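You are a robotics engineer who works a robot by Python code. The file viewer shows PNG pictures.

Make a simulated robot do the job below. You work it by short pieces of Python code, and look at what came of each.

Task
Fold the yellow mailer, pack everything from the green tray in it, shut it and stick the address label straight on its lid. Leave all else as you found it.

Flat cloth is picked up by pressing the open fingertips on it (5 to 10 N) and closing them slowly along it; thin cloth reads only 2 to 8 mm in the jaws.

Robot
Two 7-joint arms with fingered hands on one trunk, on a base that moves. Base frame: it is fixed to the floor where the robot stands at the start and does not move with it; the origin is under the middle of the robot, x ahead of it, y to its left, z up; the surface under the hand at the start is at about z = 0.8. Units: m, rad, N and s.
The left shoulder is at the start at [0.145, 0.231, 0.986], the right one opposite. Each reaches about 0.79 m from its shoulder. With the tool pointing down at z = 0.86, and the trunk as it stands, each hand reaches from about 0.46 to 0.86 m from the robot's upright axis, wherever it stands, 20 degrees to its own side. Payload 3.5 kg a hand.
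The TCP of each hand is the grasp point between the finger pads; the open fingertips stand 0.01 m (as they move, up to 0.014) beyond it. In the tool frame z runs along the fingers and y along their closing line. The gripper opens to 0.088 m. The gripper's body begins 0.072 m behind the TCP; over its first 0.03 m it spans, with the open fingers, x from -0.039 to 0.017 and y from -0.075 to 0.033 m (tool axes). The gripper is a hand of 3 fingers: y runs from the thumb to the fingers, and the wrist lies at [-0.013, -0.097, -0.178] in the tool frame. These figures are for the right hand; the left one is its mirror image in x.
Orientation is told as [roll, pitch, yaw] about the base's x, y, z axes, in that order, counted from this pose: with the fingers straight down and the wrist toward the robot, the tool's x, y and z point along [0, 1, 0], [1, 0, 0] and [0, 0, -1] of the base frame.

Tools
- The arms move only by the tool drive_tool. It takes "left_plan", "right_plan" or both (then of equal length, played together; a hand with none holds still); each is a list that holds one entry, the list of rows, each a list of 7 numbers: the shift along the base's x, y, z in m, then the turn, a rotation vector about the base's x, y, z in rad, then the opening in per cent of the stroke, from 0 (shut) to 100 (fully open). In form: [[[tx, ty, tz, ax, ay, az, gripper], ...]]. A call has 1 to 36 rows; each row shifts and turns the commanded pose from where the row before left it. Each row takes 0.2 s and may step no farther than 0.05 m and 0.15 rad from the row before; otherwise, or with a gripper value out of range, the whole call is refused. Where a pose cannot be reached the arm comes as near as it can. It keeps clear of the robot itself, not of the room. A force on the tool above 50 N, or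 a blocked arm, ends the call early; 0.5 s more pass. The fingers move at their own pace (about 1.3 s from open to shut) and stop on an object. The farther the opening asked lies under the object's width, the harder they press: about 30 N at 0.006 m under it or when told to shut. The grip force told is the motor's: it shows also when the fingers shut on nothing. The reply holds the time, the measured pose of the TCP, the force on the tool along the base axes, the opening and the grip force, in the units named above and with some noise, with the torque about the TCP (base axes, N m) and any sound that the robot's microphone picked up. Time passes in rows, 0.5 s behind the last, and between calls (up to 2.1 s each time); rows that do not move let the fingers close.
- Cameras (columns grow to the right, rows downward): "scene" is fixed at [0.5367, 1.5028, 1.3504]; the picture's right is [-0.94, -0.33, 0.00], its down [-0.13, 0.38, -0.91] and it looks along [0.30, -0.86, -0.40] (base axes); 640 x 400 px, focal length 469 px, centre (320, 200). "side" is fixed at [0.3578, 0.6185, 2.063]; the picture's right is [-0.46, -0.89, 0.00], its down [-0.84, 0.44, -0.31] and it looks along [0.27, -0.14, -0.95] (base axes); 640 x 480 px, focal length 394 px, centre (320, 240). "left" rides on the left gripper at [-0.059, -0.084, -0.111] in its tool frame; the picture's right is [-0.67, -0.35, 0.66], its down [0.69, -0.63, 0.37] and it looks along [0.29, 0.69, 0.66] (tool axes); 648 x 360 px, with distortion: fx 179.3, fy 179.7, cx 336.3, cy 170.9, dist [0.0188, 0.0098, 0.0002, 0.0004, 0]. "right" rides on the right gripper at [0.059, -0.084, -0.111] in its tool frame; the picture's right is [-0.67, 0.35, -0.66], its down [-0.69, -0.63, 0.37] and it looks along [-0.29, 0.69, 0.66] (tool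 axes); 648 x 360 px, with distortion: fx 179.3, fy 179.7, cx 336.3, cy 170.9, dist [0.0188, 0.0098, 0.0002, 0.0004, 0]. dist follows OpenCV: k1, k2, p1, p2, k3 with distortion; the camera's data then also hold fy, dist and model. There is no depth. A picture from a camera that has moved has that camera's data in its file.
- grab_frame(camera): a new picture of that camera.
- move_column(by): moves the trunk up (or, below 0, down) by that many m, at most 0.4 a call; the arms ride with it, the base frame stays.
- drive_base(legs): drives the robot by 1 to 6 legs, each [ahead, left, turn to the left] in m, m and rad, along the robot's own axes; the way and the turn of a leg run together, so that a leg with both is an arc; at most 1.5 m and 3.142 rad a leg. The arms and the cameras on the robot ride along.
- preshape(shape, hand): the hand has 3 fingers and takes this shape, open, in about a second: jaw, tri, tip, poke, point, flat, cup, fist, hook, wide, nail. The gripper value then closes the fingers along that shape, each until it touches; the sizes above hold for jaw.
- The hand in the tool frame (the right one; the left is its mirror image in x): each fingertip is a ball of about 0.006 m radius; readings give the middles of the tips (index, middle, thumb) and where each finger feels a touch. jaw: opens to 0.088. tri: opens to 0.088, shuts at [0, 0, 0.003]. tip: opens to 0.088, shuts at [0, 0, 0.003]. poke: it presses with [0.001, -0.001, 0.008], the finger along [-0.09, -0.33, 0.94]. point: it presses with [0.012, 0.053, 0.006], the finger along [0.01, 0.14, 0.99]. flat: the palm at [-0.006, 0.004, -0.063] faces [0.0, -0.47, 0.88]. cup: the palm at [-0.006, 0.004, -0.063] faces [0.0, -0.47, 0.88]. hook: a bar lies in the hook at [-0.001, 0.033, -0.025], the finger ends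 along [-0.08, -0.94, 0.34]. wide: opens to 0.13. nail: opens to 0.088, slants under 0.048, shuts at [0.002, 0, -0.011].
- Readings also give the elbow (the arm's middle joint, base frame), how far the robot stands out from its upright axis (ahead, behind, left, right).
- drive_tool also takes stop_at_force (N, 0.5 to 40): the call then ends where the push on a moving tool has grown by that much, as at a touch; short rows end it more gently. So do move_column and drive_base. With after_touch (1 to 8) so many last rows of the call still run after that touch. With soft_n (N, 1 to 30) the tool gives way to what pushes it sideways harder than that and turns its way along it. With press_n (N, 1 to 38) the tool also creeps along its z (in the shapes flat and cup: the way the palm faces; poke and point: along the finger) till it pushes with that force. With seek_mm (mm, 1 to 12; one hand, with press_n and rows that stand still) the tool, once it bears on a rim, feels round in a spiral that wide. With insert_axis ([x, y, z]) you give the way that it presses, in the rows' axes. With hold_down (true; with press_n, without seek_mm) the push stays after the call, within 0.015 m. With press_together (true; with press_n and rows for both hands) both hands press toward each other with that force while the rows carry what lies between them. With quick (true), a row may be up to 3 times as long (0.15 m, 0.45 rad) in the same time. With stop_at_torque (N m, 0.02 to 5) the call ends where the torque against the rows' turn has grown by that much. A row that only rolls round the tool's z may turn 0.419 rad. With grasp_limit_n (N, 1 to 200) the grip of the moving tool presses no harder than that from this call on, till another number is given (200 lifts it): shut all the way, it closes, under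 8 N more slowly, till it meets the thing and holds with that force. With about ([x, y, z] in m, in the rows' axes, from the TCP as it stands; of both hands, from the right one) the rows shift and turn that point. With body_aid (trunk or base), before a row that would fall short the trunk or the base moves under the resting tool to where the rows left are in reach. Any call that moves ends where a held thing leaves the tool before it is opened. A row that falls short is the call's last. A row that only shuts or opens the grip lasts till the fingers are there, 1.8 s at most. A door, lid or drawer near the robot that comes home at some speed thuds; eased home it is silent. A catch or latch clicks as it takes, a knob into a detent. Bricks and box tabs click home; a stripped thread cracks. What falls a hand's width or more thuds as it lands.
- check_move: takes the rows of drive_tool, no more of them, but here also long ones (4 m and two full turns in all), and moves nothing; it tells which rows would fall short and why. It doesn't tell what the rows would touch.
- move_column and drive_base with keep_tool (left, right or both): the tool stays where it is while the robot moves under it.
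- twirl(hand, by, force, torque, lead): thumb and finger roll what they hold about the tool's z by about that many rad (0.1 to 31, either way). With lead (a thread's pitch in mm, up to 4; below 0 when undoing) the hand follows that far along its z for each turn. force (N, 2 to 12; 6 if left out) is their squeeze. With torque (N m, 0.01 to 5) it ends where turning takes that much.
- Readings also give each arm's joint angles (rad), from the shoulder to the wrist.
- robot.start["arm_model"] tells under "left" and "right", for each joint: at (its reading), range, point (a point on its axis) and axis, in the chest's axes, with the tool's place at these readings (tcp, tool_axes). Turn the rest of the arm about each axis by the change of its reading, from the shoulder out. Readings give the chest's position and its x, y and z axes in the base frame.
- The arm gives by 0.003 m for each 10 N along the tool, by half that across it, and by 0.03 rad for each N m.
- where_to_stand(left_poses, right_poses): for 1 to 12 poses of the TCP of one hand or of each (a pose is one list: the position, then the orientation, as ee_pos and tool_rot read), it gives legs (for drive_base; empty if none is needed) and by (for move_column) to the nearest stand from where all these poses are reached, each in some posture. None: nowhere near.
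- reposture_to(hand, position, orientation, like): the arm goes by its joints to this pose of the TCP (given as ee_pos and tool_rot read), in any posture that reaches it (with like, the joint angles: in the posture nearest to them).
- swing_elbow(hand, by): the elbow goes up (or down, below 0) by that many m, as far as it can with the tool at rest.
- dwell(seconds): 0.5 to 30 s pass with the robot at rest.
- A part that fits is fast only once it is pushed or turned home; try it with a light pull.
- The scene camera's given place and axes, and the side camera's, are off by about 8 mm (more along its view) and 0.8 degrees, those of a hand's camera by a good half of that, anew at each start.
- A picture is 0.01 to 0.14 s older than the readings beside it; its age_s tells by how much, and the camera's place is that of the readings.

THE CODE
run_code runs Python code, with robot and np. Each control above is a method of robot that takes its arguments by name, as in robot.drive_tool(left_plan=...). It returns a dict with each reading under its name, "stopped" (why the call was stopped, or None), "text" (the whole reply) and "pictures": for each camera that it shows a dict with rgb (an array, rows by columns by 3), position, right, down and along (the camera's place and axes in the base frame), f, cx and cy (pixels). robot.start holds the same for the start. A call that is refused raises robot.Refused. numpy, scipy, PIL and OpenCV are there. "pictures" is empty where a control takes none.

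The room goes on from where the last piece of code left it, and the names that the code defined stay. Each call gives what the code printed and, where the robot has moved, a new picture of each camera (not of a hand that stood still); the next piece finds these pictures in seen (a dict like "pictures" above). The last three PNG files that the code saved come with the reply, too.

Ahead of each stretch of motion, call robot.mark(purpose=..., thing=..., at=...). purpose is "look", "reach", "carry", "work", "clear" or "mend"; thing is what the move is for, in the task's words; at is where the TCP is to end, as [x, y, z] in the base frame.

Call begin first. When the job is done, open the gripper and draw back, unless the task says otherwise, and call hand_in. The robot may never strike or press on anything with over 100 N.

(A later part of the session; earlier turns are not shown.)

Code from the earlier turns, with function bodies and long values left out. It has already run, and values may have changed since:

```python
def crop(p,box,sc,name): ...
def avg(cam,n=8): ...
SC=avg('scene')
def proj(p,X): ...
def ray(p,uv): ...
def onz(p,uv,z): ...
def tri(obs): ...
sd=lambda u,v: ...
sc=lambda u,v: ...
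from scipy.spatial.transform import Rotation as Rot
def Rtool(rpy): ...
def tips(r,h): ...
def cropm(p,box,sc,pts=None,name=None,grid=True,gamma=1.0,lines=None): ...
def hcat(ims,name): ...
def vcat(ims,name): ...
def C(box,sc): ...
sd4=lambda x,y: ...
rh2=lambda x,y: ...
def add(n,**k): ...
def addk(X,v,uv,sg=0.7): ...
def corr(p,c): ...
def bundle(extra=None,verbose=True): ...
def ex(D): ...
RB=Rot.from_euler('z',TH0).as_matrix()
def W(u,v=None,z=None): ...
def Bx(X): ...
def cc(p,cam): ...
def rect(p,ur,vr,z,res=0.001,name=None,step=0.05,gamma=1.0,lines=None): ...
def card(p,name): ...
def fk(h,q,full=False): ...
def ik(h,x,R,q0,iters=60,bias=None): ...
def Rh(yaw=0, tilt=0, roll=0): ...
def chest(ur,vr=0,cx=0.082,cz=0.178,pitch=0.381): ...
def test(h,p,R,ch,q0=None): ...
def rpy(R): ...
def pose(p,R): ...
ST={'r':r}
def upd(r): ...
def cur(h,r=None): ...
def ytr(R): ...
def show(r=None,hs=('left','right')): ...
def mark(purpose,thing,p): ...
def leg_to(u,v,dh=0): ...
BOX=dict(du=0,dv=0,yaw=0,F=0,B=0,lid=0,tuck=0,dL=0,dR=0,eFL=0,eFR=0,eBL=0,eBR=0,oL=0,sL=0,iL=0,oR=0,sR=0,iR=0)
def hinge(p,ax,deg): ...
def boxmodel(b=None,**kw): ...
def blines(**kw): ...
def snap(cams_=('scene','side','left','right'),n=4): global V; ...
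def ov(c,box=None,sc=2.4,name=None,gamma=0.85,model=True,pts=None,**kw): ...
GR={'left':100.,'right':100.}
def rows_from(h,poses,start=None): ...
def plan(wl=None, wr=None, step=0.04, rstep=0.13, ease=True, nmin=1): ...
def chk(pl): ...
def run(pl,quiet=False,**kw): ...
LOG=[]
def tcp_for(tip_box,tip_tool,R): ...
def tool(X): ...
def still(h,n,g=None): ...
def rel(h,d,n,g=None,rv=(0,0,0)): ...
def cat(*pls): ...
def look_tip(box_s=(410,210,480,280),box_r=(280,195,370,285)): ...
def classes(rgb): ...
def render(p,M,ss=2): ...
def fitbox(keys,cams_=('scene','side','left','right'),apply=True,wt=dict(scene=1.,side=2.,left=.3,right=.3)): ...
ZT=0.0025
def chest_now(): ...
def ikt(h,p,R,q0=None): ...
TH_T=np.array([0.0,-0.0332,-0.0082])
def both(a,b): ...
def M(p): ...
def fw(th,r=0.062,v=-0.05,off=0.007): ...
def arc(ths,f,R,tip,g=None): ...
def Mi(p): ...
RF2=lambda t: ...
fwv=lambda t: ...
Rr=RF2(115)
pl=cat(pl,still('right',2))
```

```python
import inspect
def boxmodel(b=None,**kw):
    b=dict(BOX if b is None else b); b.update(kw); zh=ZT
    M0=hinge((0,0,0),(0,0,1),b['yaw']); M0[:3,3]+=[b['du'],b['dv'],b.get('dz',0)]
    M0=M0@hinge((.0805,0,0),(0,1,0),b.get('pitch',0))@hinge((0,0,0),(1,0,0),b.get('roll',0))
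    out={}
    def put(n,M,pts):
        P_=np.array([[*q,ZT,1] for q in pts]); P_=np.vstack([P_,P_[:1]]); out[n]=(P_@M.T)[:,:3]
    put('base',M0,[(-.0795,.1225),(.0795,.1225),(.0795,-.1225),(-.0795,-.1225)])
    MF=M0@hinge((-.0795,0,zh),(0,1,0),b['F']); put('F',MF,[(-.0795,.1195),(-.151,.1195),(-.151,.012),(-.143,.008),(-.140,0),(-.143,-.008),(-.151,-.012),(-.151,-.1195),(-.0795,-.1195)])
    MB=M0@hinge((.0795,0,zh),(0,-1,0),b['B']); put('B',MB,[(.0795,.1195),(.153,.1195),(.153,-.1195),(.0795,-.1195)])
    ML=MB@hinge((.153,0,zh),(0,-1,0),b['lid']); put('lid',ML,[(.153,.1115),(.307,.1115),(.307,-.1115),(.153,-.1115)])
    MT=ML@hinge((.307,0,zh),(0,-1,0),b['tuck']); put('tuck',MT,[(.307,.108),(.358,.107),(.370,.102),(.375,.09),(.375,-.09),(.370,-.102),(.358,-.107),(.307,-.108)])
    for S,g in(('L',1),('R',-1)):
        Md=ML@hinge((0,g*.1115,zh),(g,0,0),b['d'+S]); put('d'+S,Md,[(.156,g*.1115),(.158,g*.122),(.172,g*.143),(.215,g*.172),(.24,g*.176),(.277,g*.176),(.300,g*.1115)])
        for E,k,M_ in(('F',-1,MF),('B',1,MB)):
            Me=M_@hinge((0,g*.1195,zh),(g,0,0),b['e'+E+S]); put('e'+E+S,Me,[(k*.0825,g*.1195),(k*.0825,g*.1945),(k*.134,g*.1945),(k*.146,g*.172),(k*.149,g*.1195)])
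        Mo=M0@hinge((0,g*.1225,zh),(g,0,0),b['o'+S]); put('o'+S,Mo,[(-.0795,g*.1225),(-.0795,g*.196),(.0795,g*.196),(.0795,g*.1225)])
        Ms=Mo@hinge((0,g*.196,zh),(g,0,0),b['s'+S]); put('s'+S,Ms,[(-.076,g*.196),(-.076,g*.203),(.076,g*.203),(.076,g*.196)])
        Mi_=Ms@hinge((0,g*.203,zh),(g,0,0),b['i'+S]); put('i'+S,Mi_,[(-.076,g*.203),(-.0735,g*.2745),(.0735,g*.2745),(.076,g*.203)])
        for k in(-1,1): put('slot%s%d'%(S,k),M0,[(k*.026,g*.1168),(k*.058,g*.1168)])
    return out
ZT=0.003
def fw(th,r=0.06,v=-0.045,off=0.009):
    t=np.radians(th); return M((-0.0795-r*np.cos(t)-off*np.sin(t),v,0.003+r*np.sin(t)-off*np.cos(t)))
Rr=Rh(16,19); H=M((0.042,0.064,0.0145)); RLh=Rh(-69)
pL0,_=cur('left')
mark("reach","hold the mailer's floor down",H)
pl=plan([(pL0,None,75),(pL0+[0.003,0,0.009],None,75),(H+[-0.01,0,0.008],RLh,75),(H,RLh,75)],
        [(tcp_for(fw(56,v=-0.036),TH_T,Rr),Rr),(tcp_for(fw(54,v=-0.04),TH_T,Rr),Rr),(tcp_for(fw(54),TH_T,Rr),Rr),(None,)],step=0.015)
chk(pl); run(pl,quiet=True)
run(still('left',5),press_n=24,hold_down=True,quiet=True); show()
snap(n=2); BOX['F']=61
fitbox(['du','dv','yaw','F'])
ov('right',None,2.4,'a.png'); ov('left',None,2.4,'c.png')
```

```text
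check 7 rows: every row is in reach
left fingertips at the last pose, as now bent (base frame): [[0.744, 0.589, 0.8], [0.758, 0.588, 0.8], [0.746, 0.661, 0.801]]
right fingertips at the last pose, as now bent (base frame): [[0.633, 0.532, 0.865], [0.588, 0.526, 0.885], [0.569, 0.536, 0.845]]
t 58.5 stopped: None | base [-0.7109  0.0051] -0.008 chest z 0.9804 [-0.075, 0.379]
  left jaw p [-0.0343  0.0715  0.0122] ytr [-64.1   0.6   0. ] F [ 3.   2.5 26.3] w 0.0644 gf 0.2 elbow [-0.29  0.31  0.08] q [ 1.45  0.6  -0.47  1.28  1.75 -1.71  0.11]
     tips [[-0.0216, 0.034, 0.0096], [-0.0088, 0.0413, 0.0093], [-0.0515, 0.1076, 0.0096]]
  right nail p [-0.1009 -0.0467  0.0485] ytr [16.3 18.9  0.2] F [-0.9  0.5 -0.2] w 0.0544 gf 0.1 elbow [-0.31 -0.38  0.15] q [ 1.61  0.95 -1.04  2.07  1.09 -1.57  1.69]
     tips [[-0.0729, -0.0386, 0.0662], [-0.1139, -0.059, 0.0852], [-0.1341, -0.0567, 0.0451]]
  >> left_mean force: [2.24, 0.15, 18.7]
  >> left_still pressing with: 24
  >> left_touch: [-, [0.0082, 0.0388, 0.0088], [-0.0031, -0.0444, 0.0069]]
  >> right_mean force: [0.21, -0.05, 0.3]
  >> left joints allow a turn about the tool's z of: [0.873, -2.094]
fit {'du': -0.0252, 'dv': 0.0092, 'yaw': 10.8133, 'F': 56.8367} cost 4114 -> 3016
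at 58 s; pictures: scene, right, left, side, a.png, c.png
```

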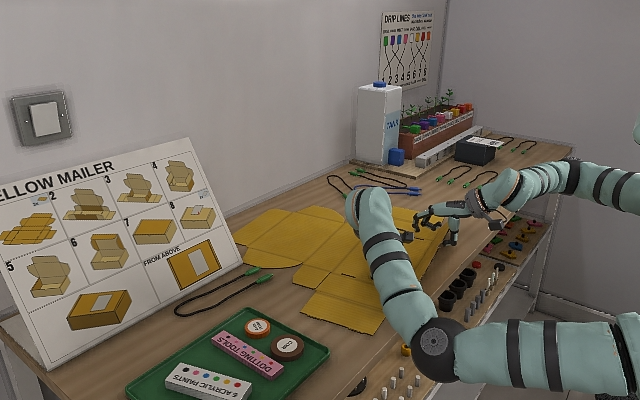

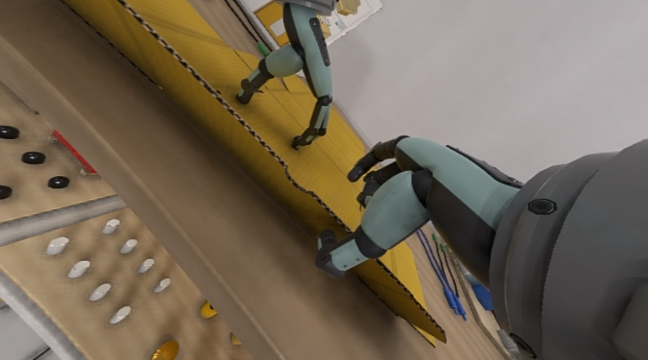

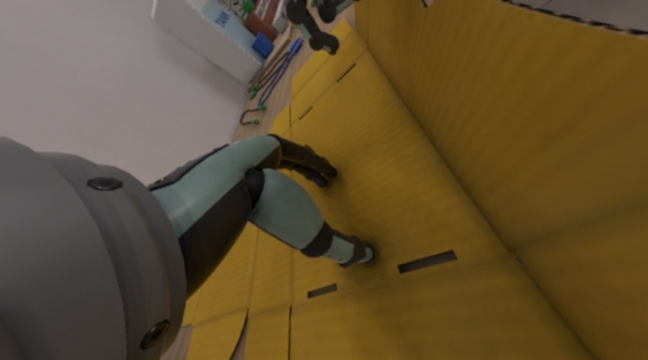

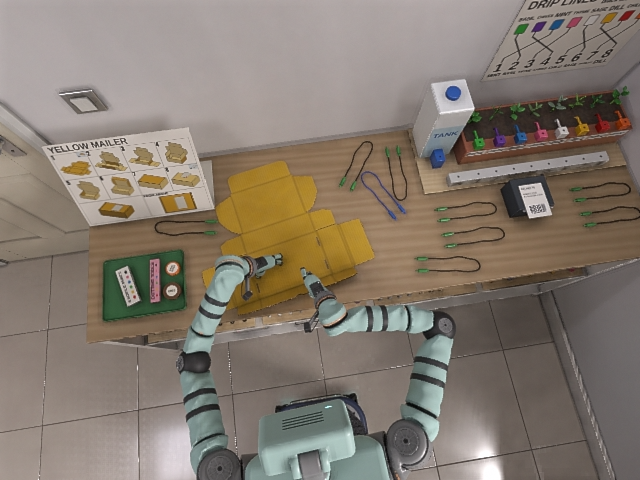

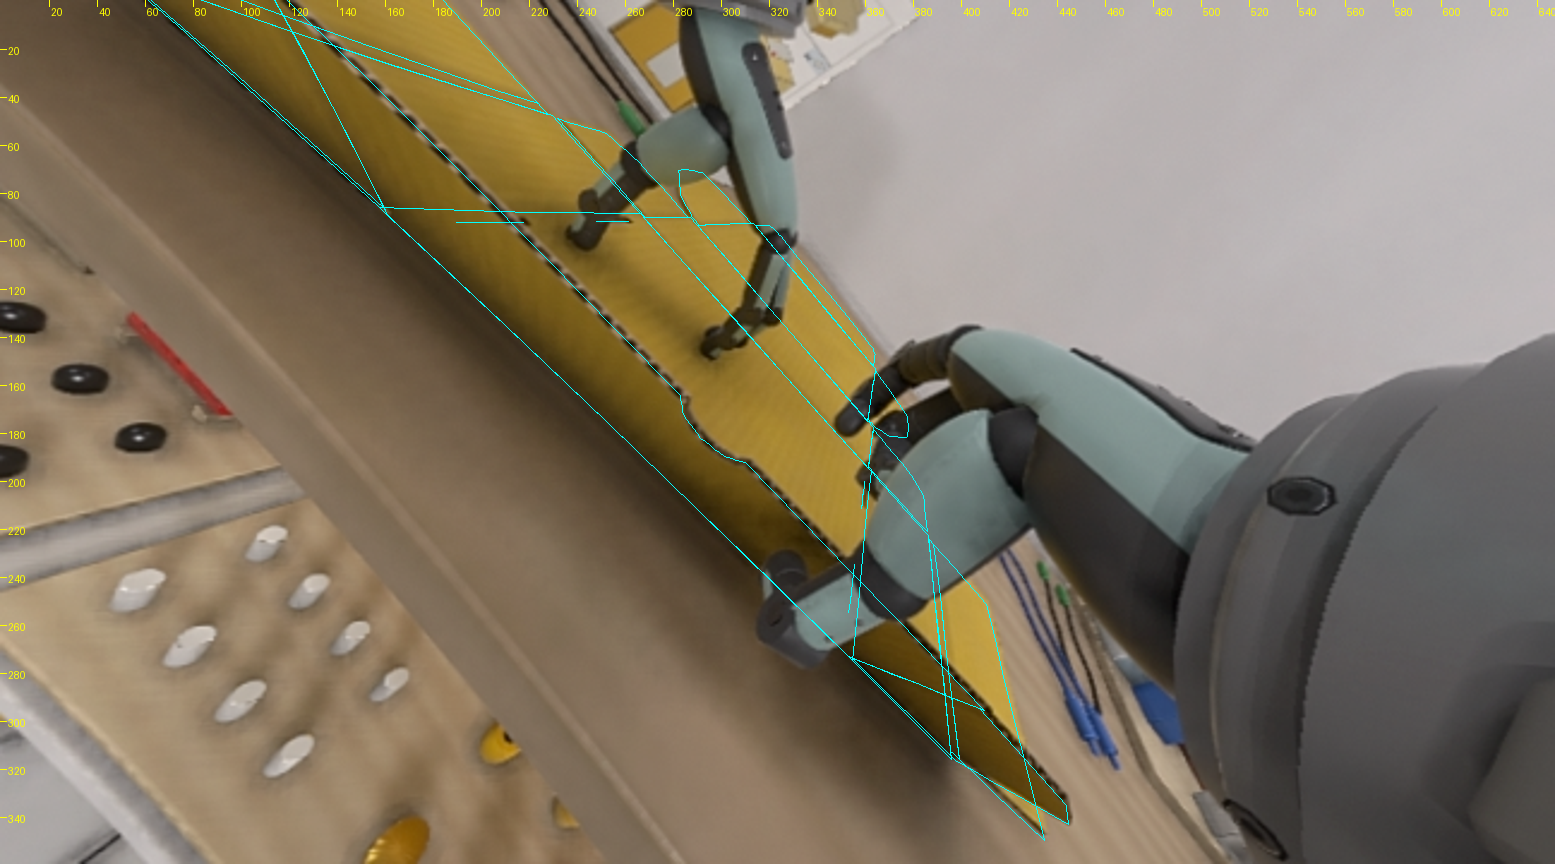

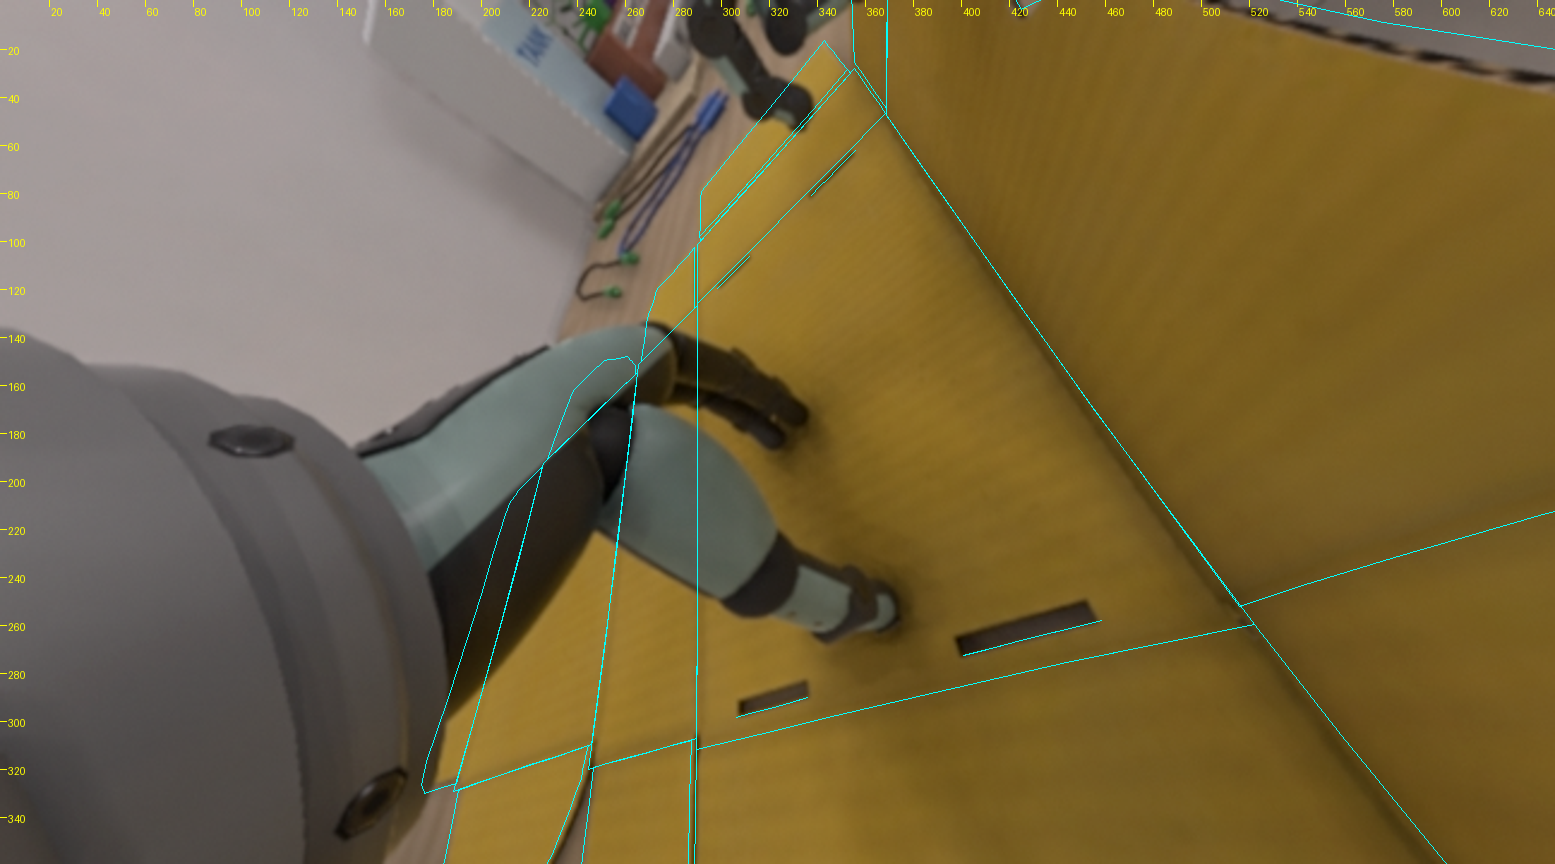

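```python
for l in LOG[-3:]: print(l['time_s'],l['stopped'])
show(LOG[-2])
o=robot.check_move(left_plan=[still('left',1)['left']],right_plan=[still('right',1)['right']]); print(o['text']); print({k:v for k,v in o.items() if k not in('text','pictures')})
print(tips(ST['r'],'left'),tips(ST['r'],'right'))
```

```text
55.6 None
57.0 stopped in row 6 (left hand): the held thing left the tool; the commanded pose is now the measured one
58.5 None
t 57.0 stopped: stopped in row 6 (left hand): the held thing left the tool; the commanded pose is now the measured one | base [-0.7109  0.0051] -0.008 chest z 0.9789 [-0.075, 0.379]
  left jaw p [-0.0336  0.0732  0.014 ] ytr [-64.3  -0.1  -0.3] F [ 0.1  0.1 -0.5] w 0.0669 gf 0.0 elbow [-0.29  0.31  0.08] q [ 1.46  0.6  -0.47  1.28  1.77 -1.73  0.14]
     tips [[-0.0211, 0.0356, 0.011], [-0.0074, 0.0422, 0.0113], [-0.051, 0.1094, 0.0113]]
  right nail p [-0.1009 -0.0477  0.0501] ytr [16.3 18.9  0.2] F [ 0.2  0.1 -0.8] w 0.0544 gf 0.1 elbow [-0.31 -0.38  0.15] q [ 1.62  0.95 -1.04  2.08  1.1  -1.58  1.7 ]
     tips [[-0.0729, -0.0395, 0.0678], [-0.1139, -0.0599, 0.0868], [-0.1341, -0.0576, 0.0467]]
  >> left joints allow a turn about the tool's z of: [0.873, -2.094]
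  >> right joints allow a turn about the tool's z of: [0.873, -5.236]
  >> stopped in row 6 (left hand): the held thing left the tool; the commanded pose is now the measured one
every row is in reach
left fingertips at the last pose, as now bent (base frame): [[0.707, 0.588, 0.796], [0.722, 0.591, 0.796], [0.702, 0.667, 0.797]]
right fingertips at the last pose, as now bent (base frame): [[0.633, 0.535, 0.867], [0.588, 0.528, 0.886], [0.569, 0.537, 0.846]]
{'stopped': None, 'every row is in reach': '', 'left fingertips at the last pose, as now bent (base frame)': [[0.707, 0.588, 0.796], [0.722, 0.591, 0.796], [0.702, 0.667, 0.797]], 'right fingertips at the last pose, as now bent (base frame)': [[0.633, 0.535, 0.867], [0.588, 0.528, 0.886], [0.569, 0.537, 0.846]]}
[[0.7057 0.5873 0.8096]
 [0.7202 0.5902 0.8093]
 [0.7005 0.6666 0.8096]] [[0.6341 0.5346 0.8662]
 [0.5889 0.5282 0.8852]
 [0.5704 0.5368 0.8451]]
at 58 s; pictures: scene, side
```

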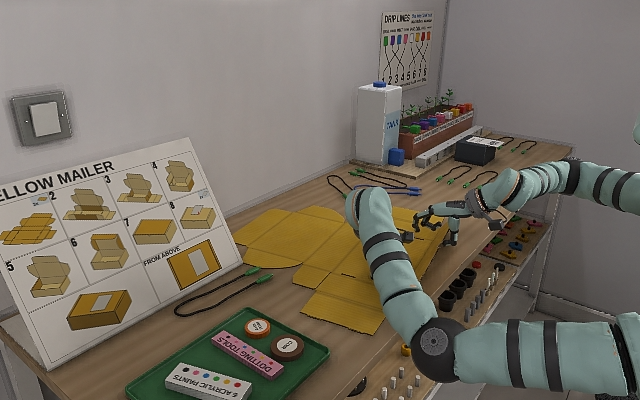

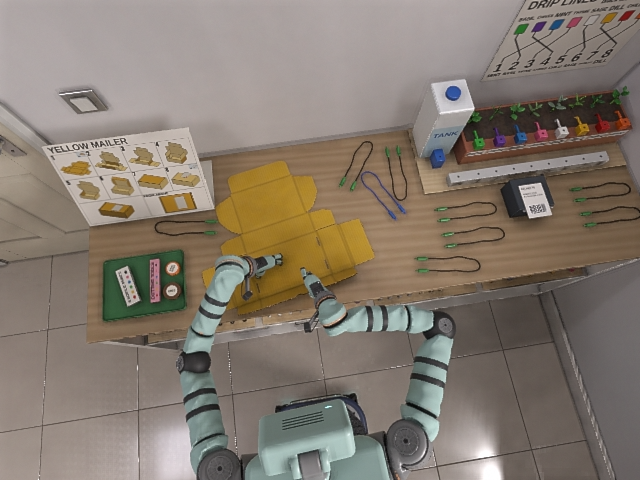

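```python
def cmdpose(hs):
    o=robot.check_move(**{h+'_plan':[still(h,1)[h]] for h in hs}); out={}
    for h in hs:
        t=np.array(o[h+' fingertips at the last pose, as now bent (base frame)']); d=(t-tips(ST['r'],h)).mean(0)@RB
        p,R=cur(h); out[h]=(p+d,R)
    return out
def mk(wl=None,wr=None,step=0.04,rstep=0.13,ease=True,nmin=1,tail=0):
    hs=[h for h,w in(('left',wl),('right',wr)) if w]; c0=cmdpose(hs)
    global cur
    old=cur
    cur=lambda h,r=None:c0[h]
    try: pl=plan(wl,wr,step,rstep,ease,nmin)
    finally: cur=old
    PP=ST['poses']
    for h in hs:
        PP[h]=PP[h]+[PP[h][-1]]*tail; pl[h]=pl[h]+[[0,0,0,0,0,0,pl[h][-1][6]]]*tail
    return pl,PP
import re
def ex(plPP,resume=True,check=True,quiet=False,**kw):
    pl,PP=plPP
    if check:
        o=robot.check_move(**{h+'_plan':[v[:36]] for h,v in pl.items()})
        if 'every row is in reach' not in o['text']: print('CHECK:',o['text']); raise RuntimeError('not in reach')
    i0=0
    for attempt in range(4):
        n=len(next(iter(pl.values())))
        r=upd(robot.drive_tool(**{h+'_plan':[v[:36]] for h,v in pl.items()},**kw)); LOG.append(r)
        k=min(n,36)
        if r['stopped']:
            print('STOP:',r['stopped']); m=re.search(r'row (\d+)',r['stopped']); k=int(m.group(1)) if m else k
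        for h,v in pl.items(): GR[h]=v[min(k,len(v))-1][6]
        if r['stopped']:
            if not(resume and 'held thing left' in r['stopped']): break
            rest={}
            for h in pl:
                p,R=cur(h); lo=max(0,i0+k-5); cand=range(lo,min(len(PP[h]),i0+k))
                rest[h]=min(cand,key=lambda j:np.linalg.norm(PP[h][j][0]-p)+0.1*Rot.from_matrix(PP[h][j][1]@R.T).magnitude())
            mv=max(pl,key=lambda h:np.linalg.norm(PP[h][min(len(PP[h])-1,i0+k-1)][0]-PP[h][max(0,i0+k-5)][0]))
            i0=rest[mv]; c0=cmdpose(list(pl)); pl={h:rows_from(h,PP[h][i0:],c0[h]) for h in pl}
        elif n>36: i0+=36; pl={h:v[36:] for h,v in pl.items()}
        else: break
    if not quiet: show(hs=list(PP))
    return r
def go(wl=None,wr=None,step=0.04,rstep=0.13,ease=True,nmin=1,tail=0,**kw): return ex(mk(wl,wr,step,rstep,ease,nmin,tail),**kw)
mark("work","raise the front wall",tcp_for(fw(143,0.06),TH_T,Rr))
go(None,arc([65,80,95,110,122,134,143],lambda t:fw(t,0.061,off=0.007+0.002*min(1,(t-60)/50)),Rr,TH_T),step=0.014,tail=3)
snap(n=2); BOX['F']=143
fitbox(['du','dv','yaw','F']); print(Mi(Bx(tips(ST['r'],'right'))))
ov('right',None,2.4,'a.png'); ov('left',None,2.4,'c.png')
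```

```text
t 60.8 stopped: None | base [-0.711  0.005] -0.008 chest z 0.9802 [-0.075, 0.379]
  right nail p [-0.0221 -0.034   0.0529] ytr [15.9 18.8 -0.3] F [-7.2 -1.5  5.8] w 0.0544 gf 0.1 elbow [-0.29 -0.34  0.15] q [ 1.66  0.81 -1.04  1.7   1.05 -1.38  1.44]
     tips [[0.0059, -0.0259, 0.0705], [-0.0351, -0.0458, 0.0897], [-0.0554, -0.0437, 0.0496]]
  >> left_mean force: [4.22, 2.83, 22.81]
  >> left_still pressing with: 24
  >> left_touch: [-, [0.0077, 0.0398, 0.01], [-0.003, -0.0436, 0.009]]
  >> right_mean force: [-6.4, 1.11, 4.18]
  >> right_touch: [-, -, [-0.0041, -0.0316, 0.0]]
  >> right joints allow a turn about the tool's z of: [1.222, -2.094]
fit {'du': -0.0237, 'dv': 0.0094, 'yaw': 10.7895, 'F': 143.4789} cost 2719 -> 2011
[[ 0.0225 -0.0402  0.0705]
 [-0.0216 -0.0521  0.0897]
 [-0.0411 -0.0463  0.0496]]
at 61 s; pictures: scene, right, side, a.png, c.png
```

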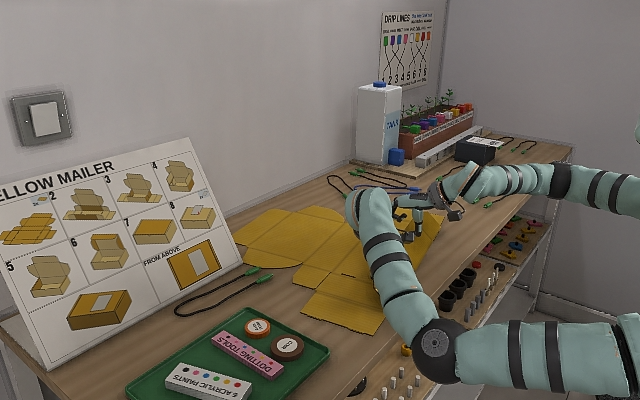

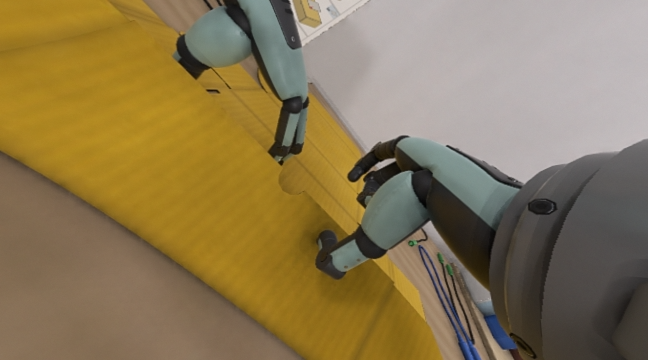

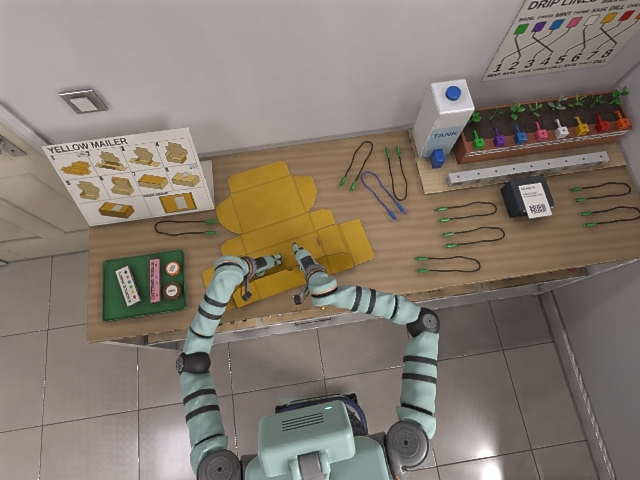

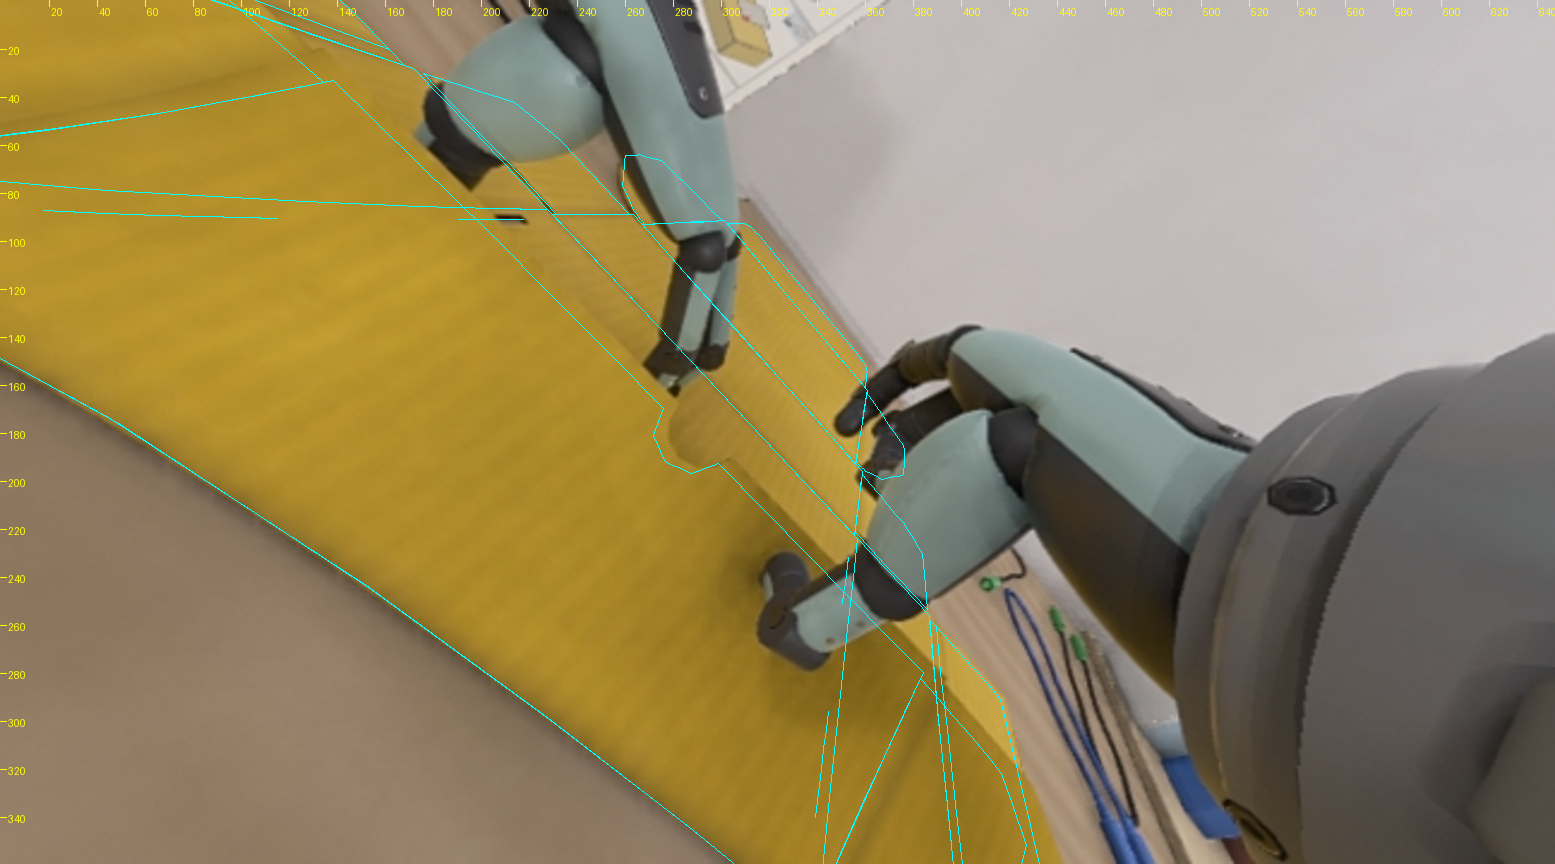

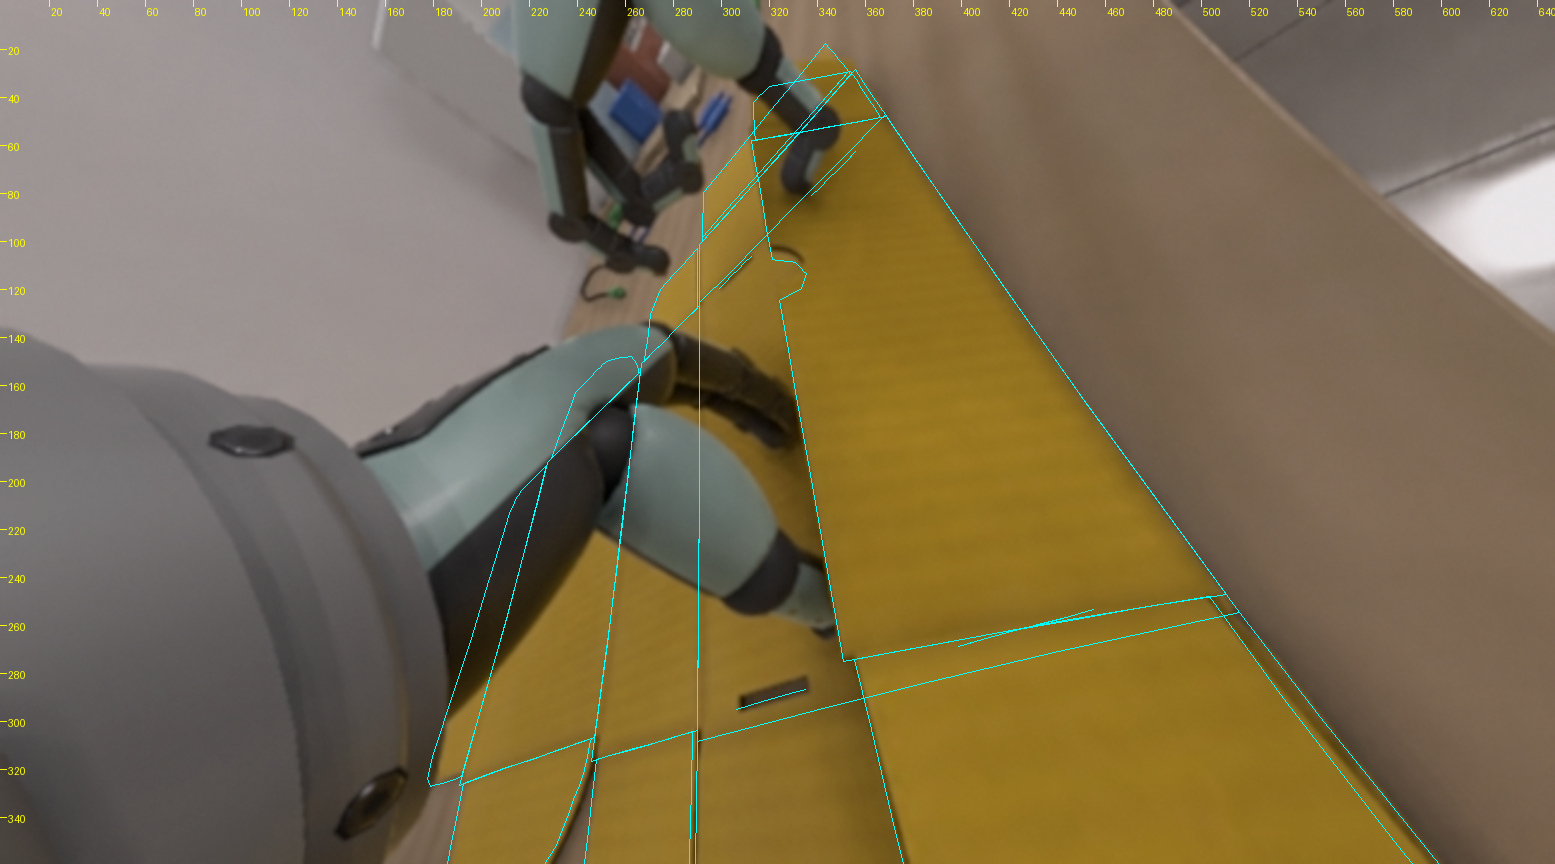

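```python
mark("clear","front wall",tcp_for(fw(70),TH_T,Rr))
go(None,arc([125,105,85,70],lambda t:fw(t,0.06),Rr,TH_T),step=0.02,tail=0)
snap(n=2); BOX['F']=85
fitbox(['du','dv','yaw','F']); print(Mi(Bx(tips(ST['r'],'right'))))
ov('right',None,2.4,'a.png'); ov('left',None,2.4,'c.png')
```

```text
t 62.3 stopped: None | base [-0.7109  0.0051] -0.008 chest z 0.9796 [-0.075, 0.379]
  right nail p [-0.0895 -0.045   0.0603] ytr [15.8 19.2  0.4] F [-0.2 -0.4  0.5] w 0.0548 gf 0.2 elbow [-0.3  -0.38  0.16] q [ 1.63  0.93 -1.02  2.02  1.1  -1.56  1.66]
     tips [[-0.0615, -0.0372, 0.0781], [-0.1027, -0.0573, 0.0969], [-0.1213, -0.054, 0.0564]]
  >> left_still pressing with: 24
  >> left_touch: [-, [0.0079, 0.0403, 0.0103], [-0.003, -0.0444, 0.009]]
  >> right joints allow a turn about the tool's z of: [0.873, -5.236]
fit {'du': -0.0252, 'dv': 0.0092, 'yaw': 10.8915, 'F': 72.6445} cost 6043 -> 2531
[[-0.0444 -0.0388  0.0781]
 [-0.0886 -0.0507  0.0969]
 [-0.1063 -0.0439  0.0564]]
at 62 s; pictures: scene, right, side, a.png, c.png
```

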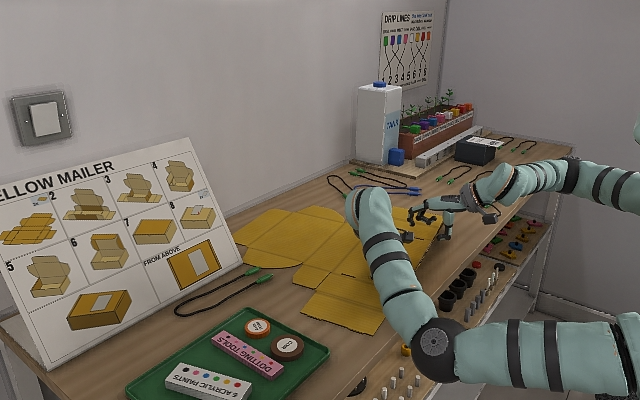

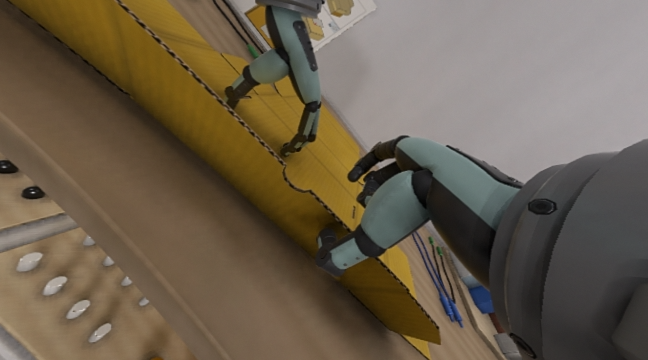

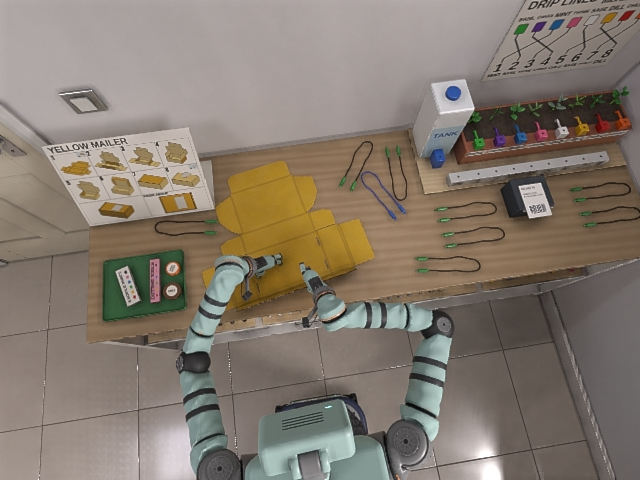

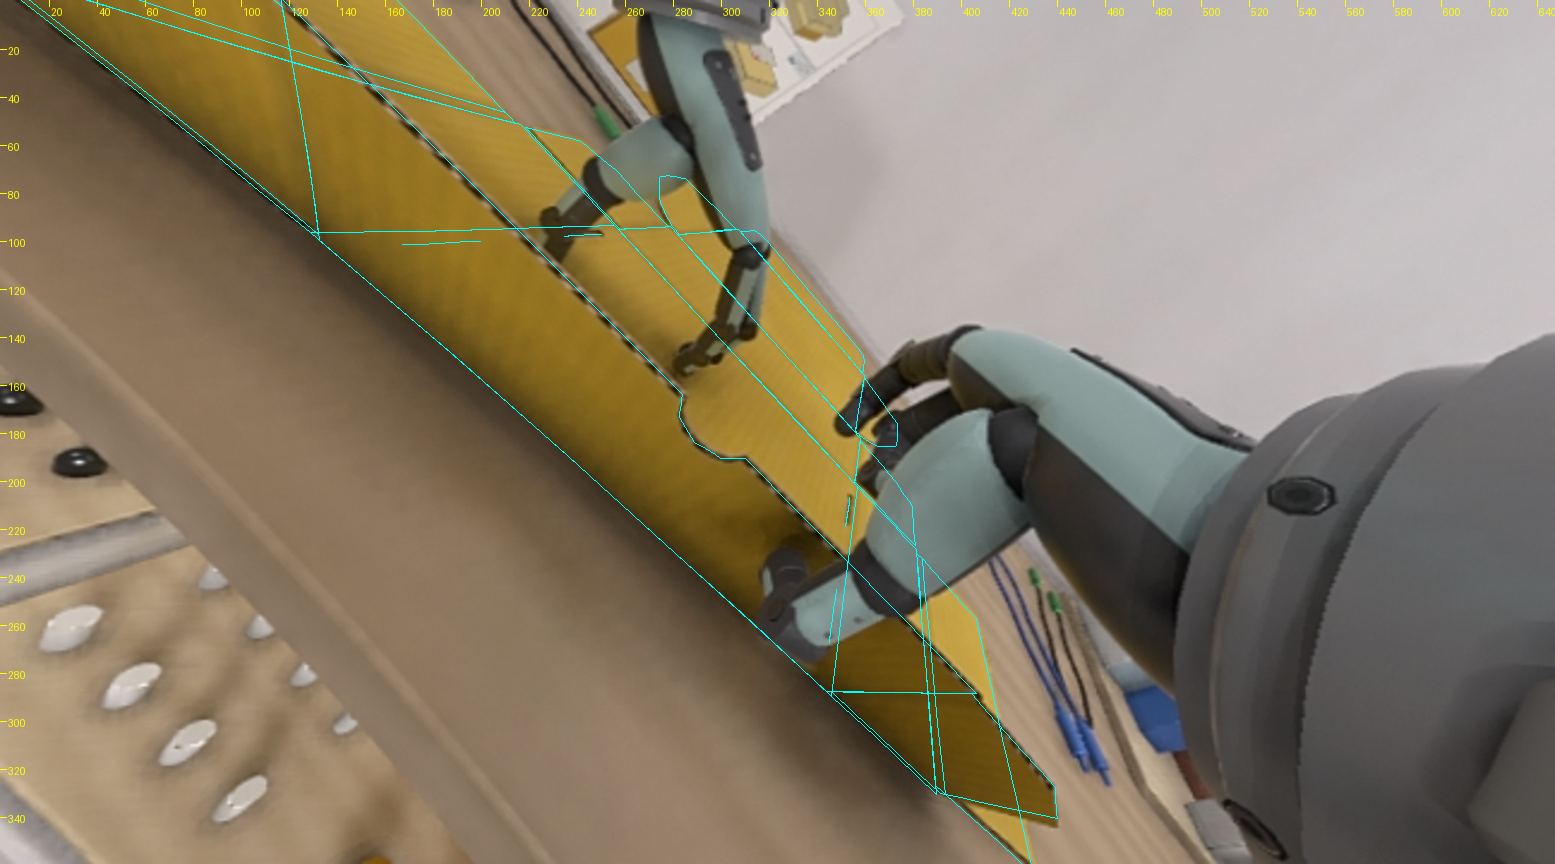

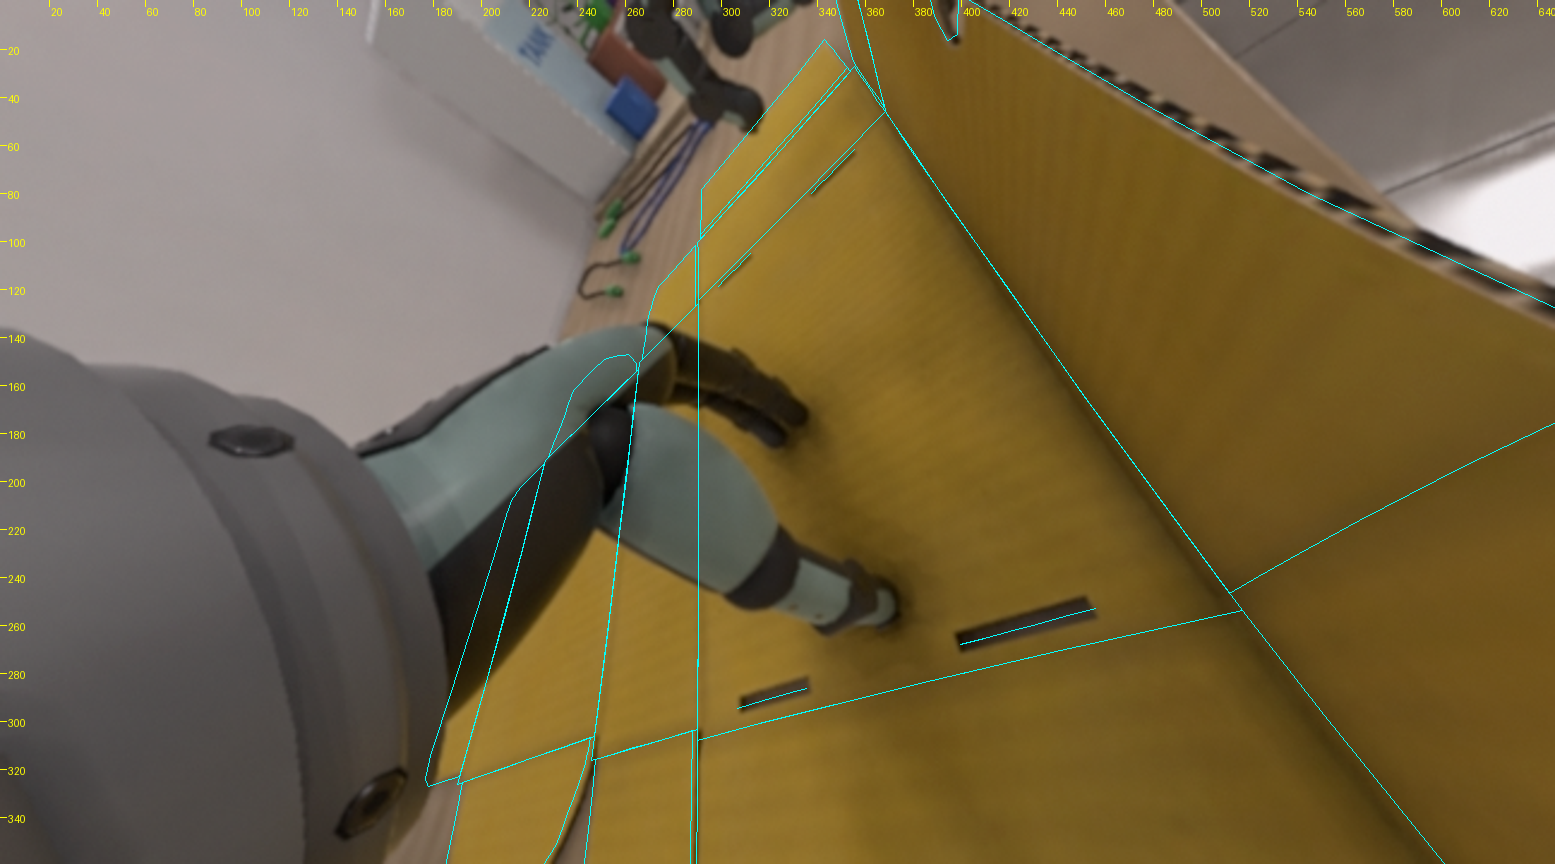

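```python
mark("work","crease the front wall",tcp_for(fw(143,0.06),TH_T,Rr))
go(None,arc([85,100,115,130,143],lambda t:fw(t,0.059,off=0.007+0.002*min(1,(t-60)/50)),Rr,TH_T),step=0.02,tail=3)
def meanF(r,h):
    k=h+'_mean force'; return (np.array(r[k])@RB) if k in r else np.array(r[h+'_contact_force'])@RB
for i in range(3):
    r=upd(robot.dwell(seconds=2.5)); print(r['time_s'],meanF(r,'right').round(2),Mi(Bx(tips(r,'right')))[2])
```

```text
t 64.4 stopped: None | base [-0.711  0.005] -0.008 chest z 0.9808 [-0.075, 0.379]
  right nail p [-0.022  -0.0319  0.0491] ytr [16.2 18.7 -0.1] F [-9.6 -2.7  5. ] w 0.0542 gf 0.1 elbow [-0.29 -0.34  0.15] q [ 1.65  0.81 -1.03  1.7   1.04 -1.37  1.43]
     tips [[0.0061, -0.0237, 0.0667], [-0.0349, -0.0439, 0.0859], [-0.0563, -0.0418, 0.0461]]
  >> left_mean force: [4.52, 1.73, 23.1]
  >> left_still pressing with: 24
  >> left_touch: [-, [0.0087, 0.0404, 0.0099], [-0.0018, -0.0438, 0.0089]]
  >> right_mean force: [-9.64, 0.92, 4.55]
  >> right_touch: [-, -, [-0.0037, -0.0331, -0.0011]]
  >> right joints allow a turn about the tool's z of: [1.222, -2.094]
66.9 [-9.68 -2.5   4.94] [-0.0409 -0.0454  0.0467]
69.4 [-8.96 -4.28  5.62] [-0.0402 -0.0439  0.0479]
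71.9 [-8.92 -4.1   6.12] [-0.0403 -0.044   0.0477]
at 72 s; pictures: scene, right, side
```

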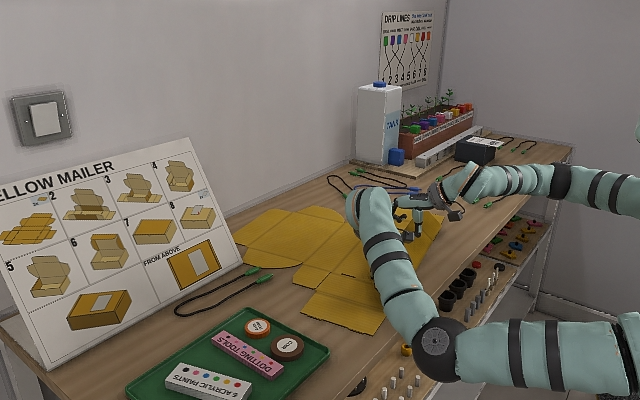

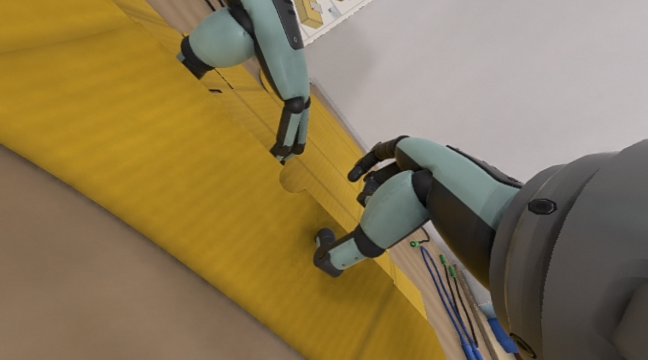

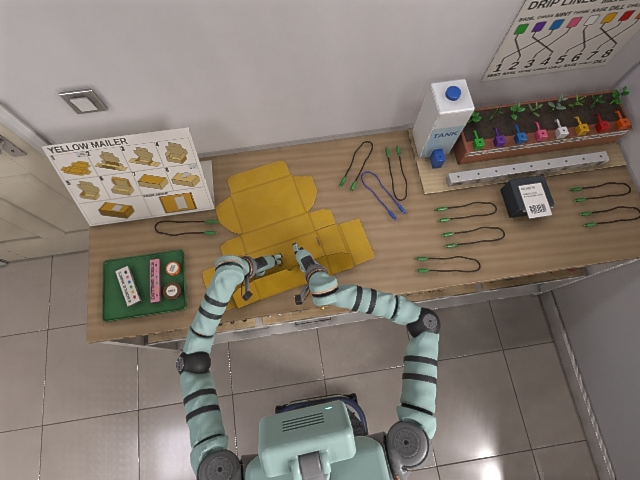

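```python
snap(('left',),2); V_over=V['left']
mark("clear","front wall",tcp_for(fw(68),TH_T,Rr))
go(None,arc([125,105,85,68],lambda t:fw(t,0.058),Rr,TH_T),step=0.02,tail=0)
snap(n=2); BOX['F']=78
fitbox(['du','dv','yaw','F']); print(Mi(Bx(tips(ST['r'],'right'))))
ov('right',None,2.4,'a.png'); cropm(cc(V_over,'left'),(200,0,520,360),3.5,None,'c.png',gamma=0.7)
```

```text
t 73.4 stopped: None | base [-0.7109  0.0051] -0.008 chest z 0.9794 [-0.075, 0.379]
  right nail p [-0.0926 -0.0479  0.058 ] ytr [15.8 19.4  0. ] F [-0.2 -0.1 -0.1] w 0.0546 gf 0.0 elbow [-0.3  -0.38  0.15] q [ 1.63  0.93 -1.03  2.03  1.1  -1.57  1.67]
     tips [[-0.0647, -0.04, 0.076], [-0.106, -0.06, 0.0946], [-0.1256, -0.057, 0.0528]]
  >> left_still pressing with: 24
  >> left_touch: [-, [0.0079, 0.0391, 0.0103], [-0.0035, -0.045, 0.0092]]
  >> right joints allow a turn about the tool's z of: [0.873, -5.236]
fit {'du': -0.0249, 'dv': 0.0092, 'yaw': 11.0494, 'F': 85.8866} cost 7969 -> 2308
[[-0.0485 -0.0406  0.076 ]
 [-0.0929 -0.0523  0.0946]
 [-0.1115 -0.0457  0.0528]]
at 73 s; pictures: scene, right, side, a.png, c.png
```

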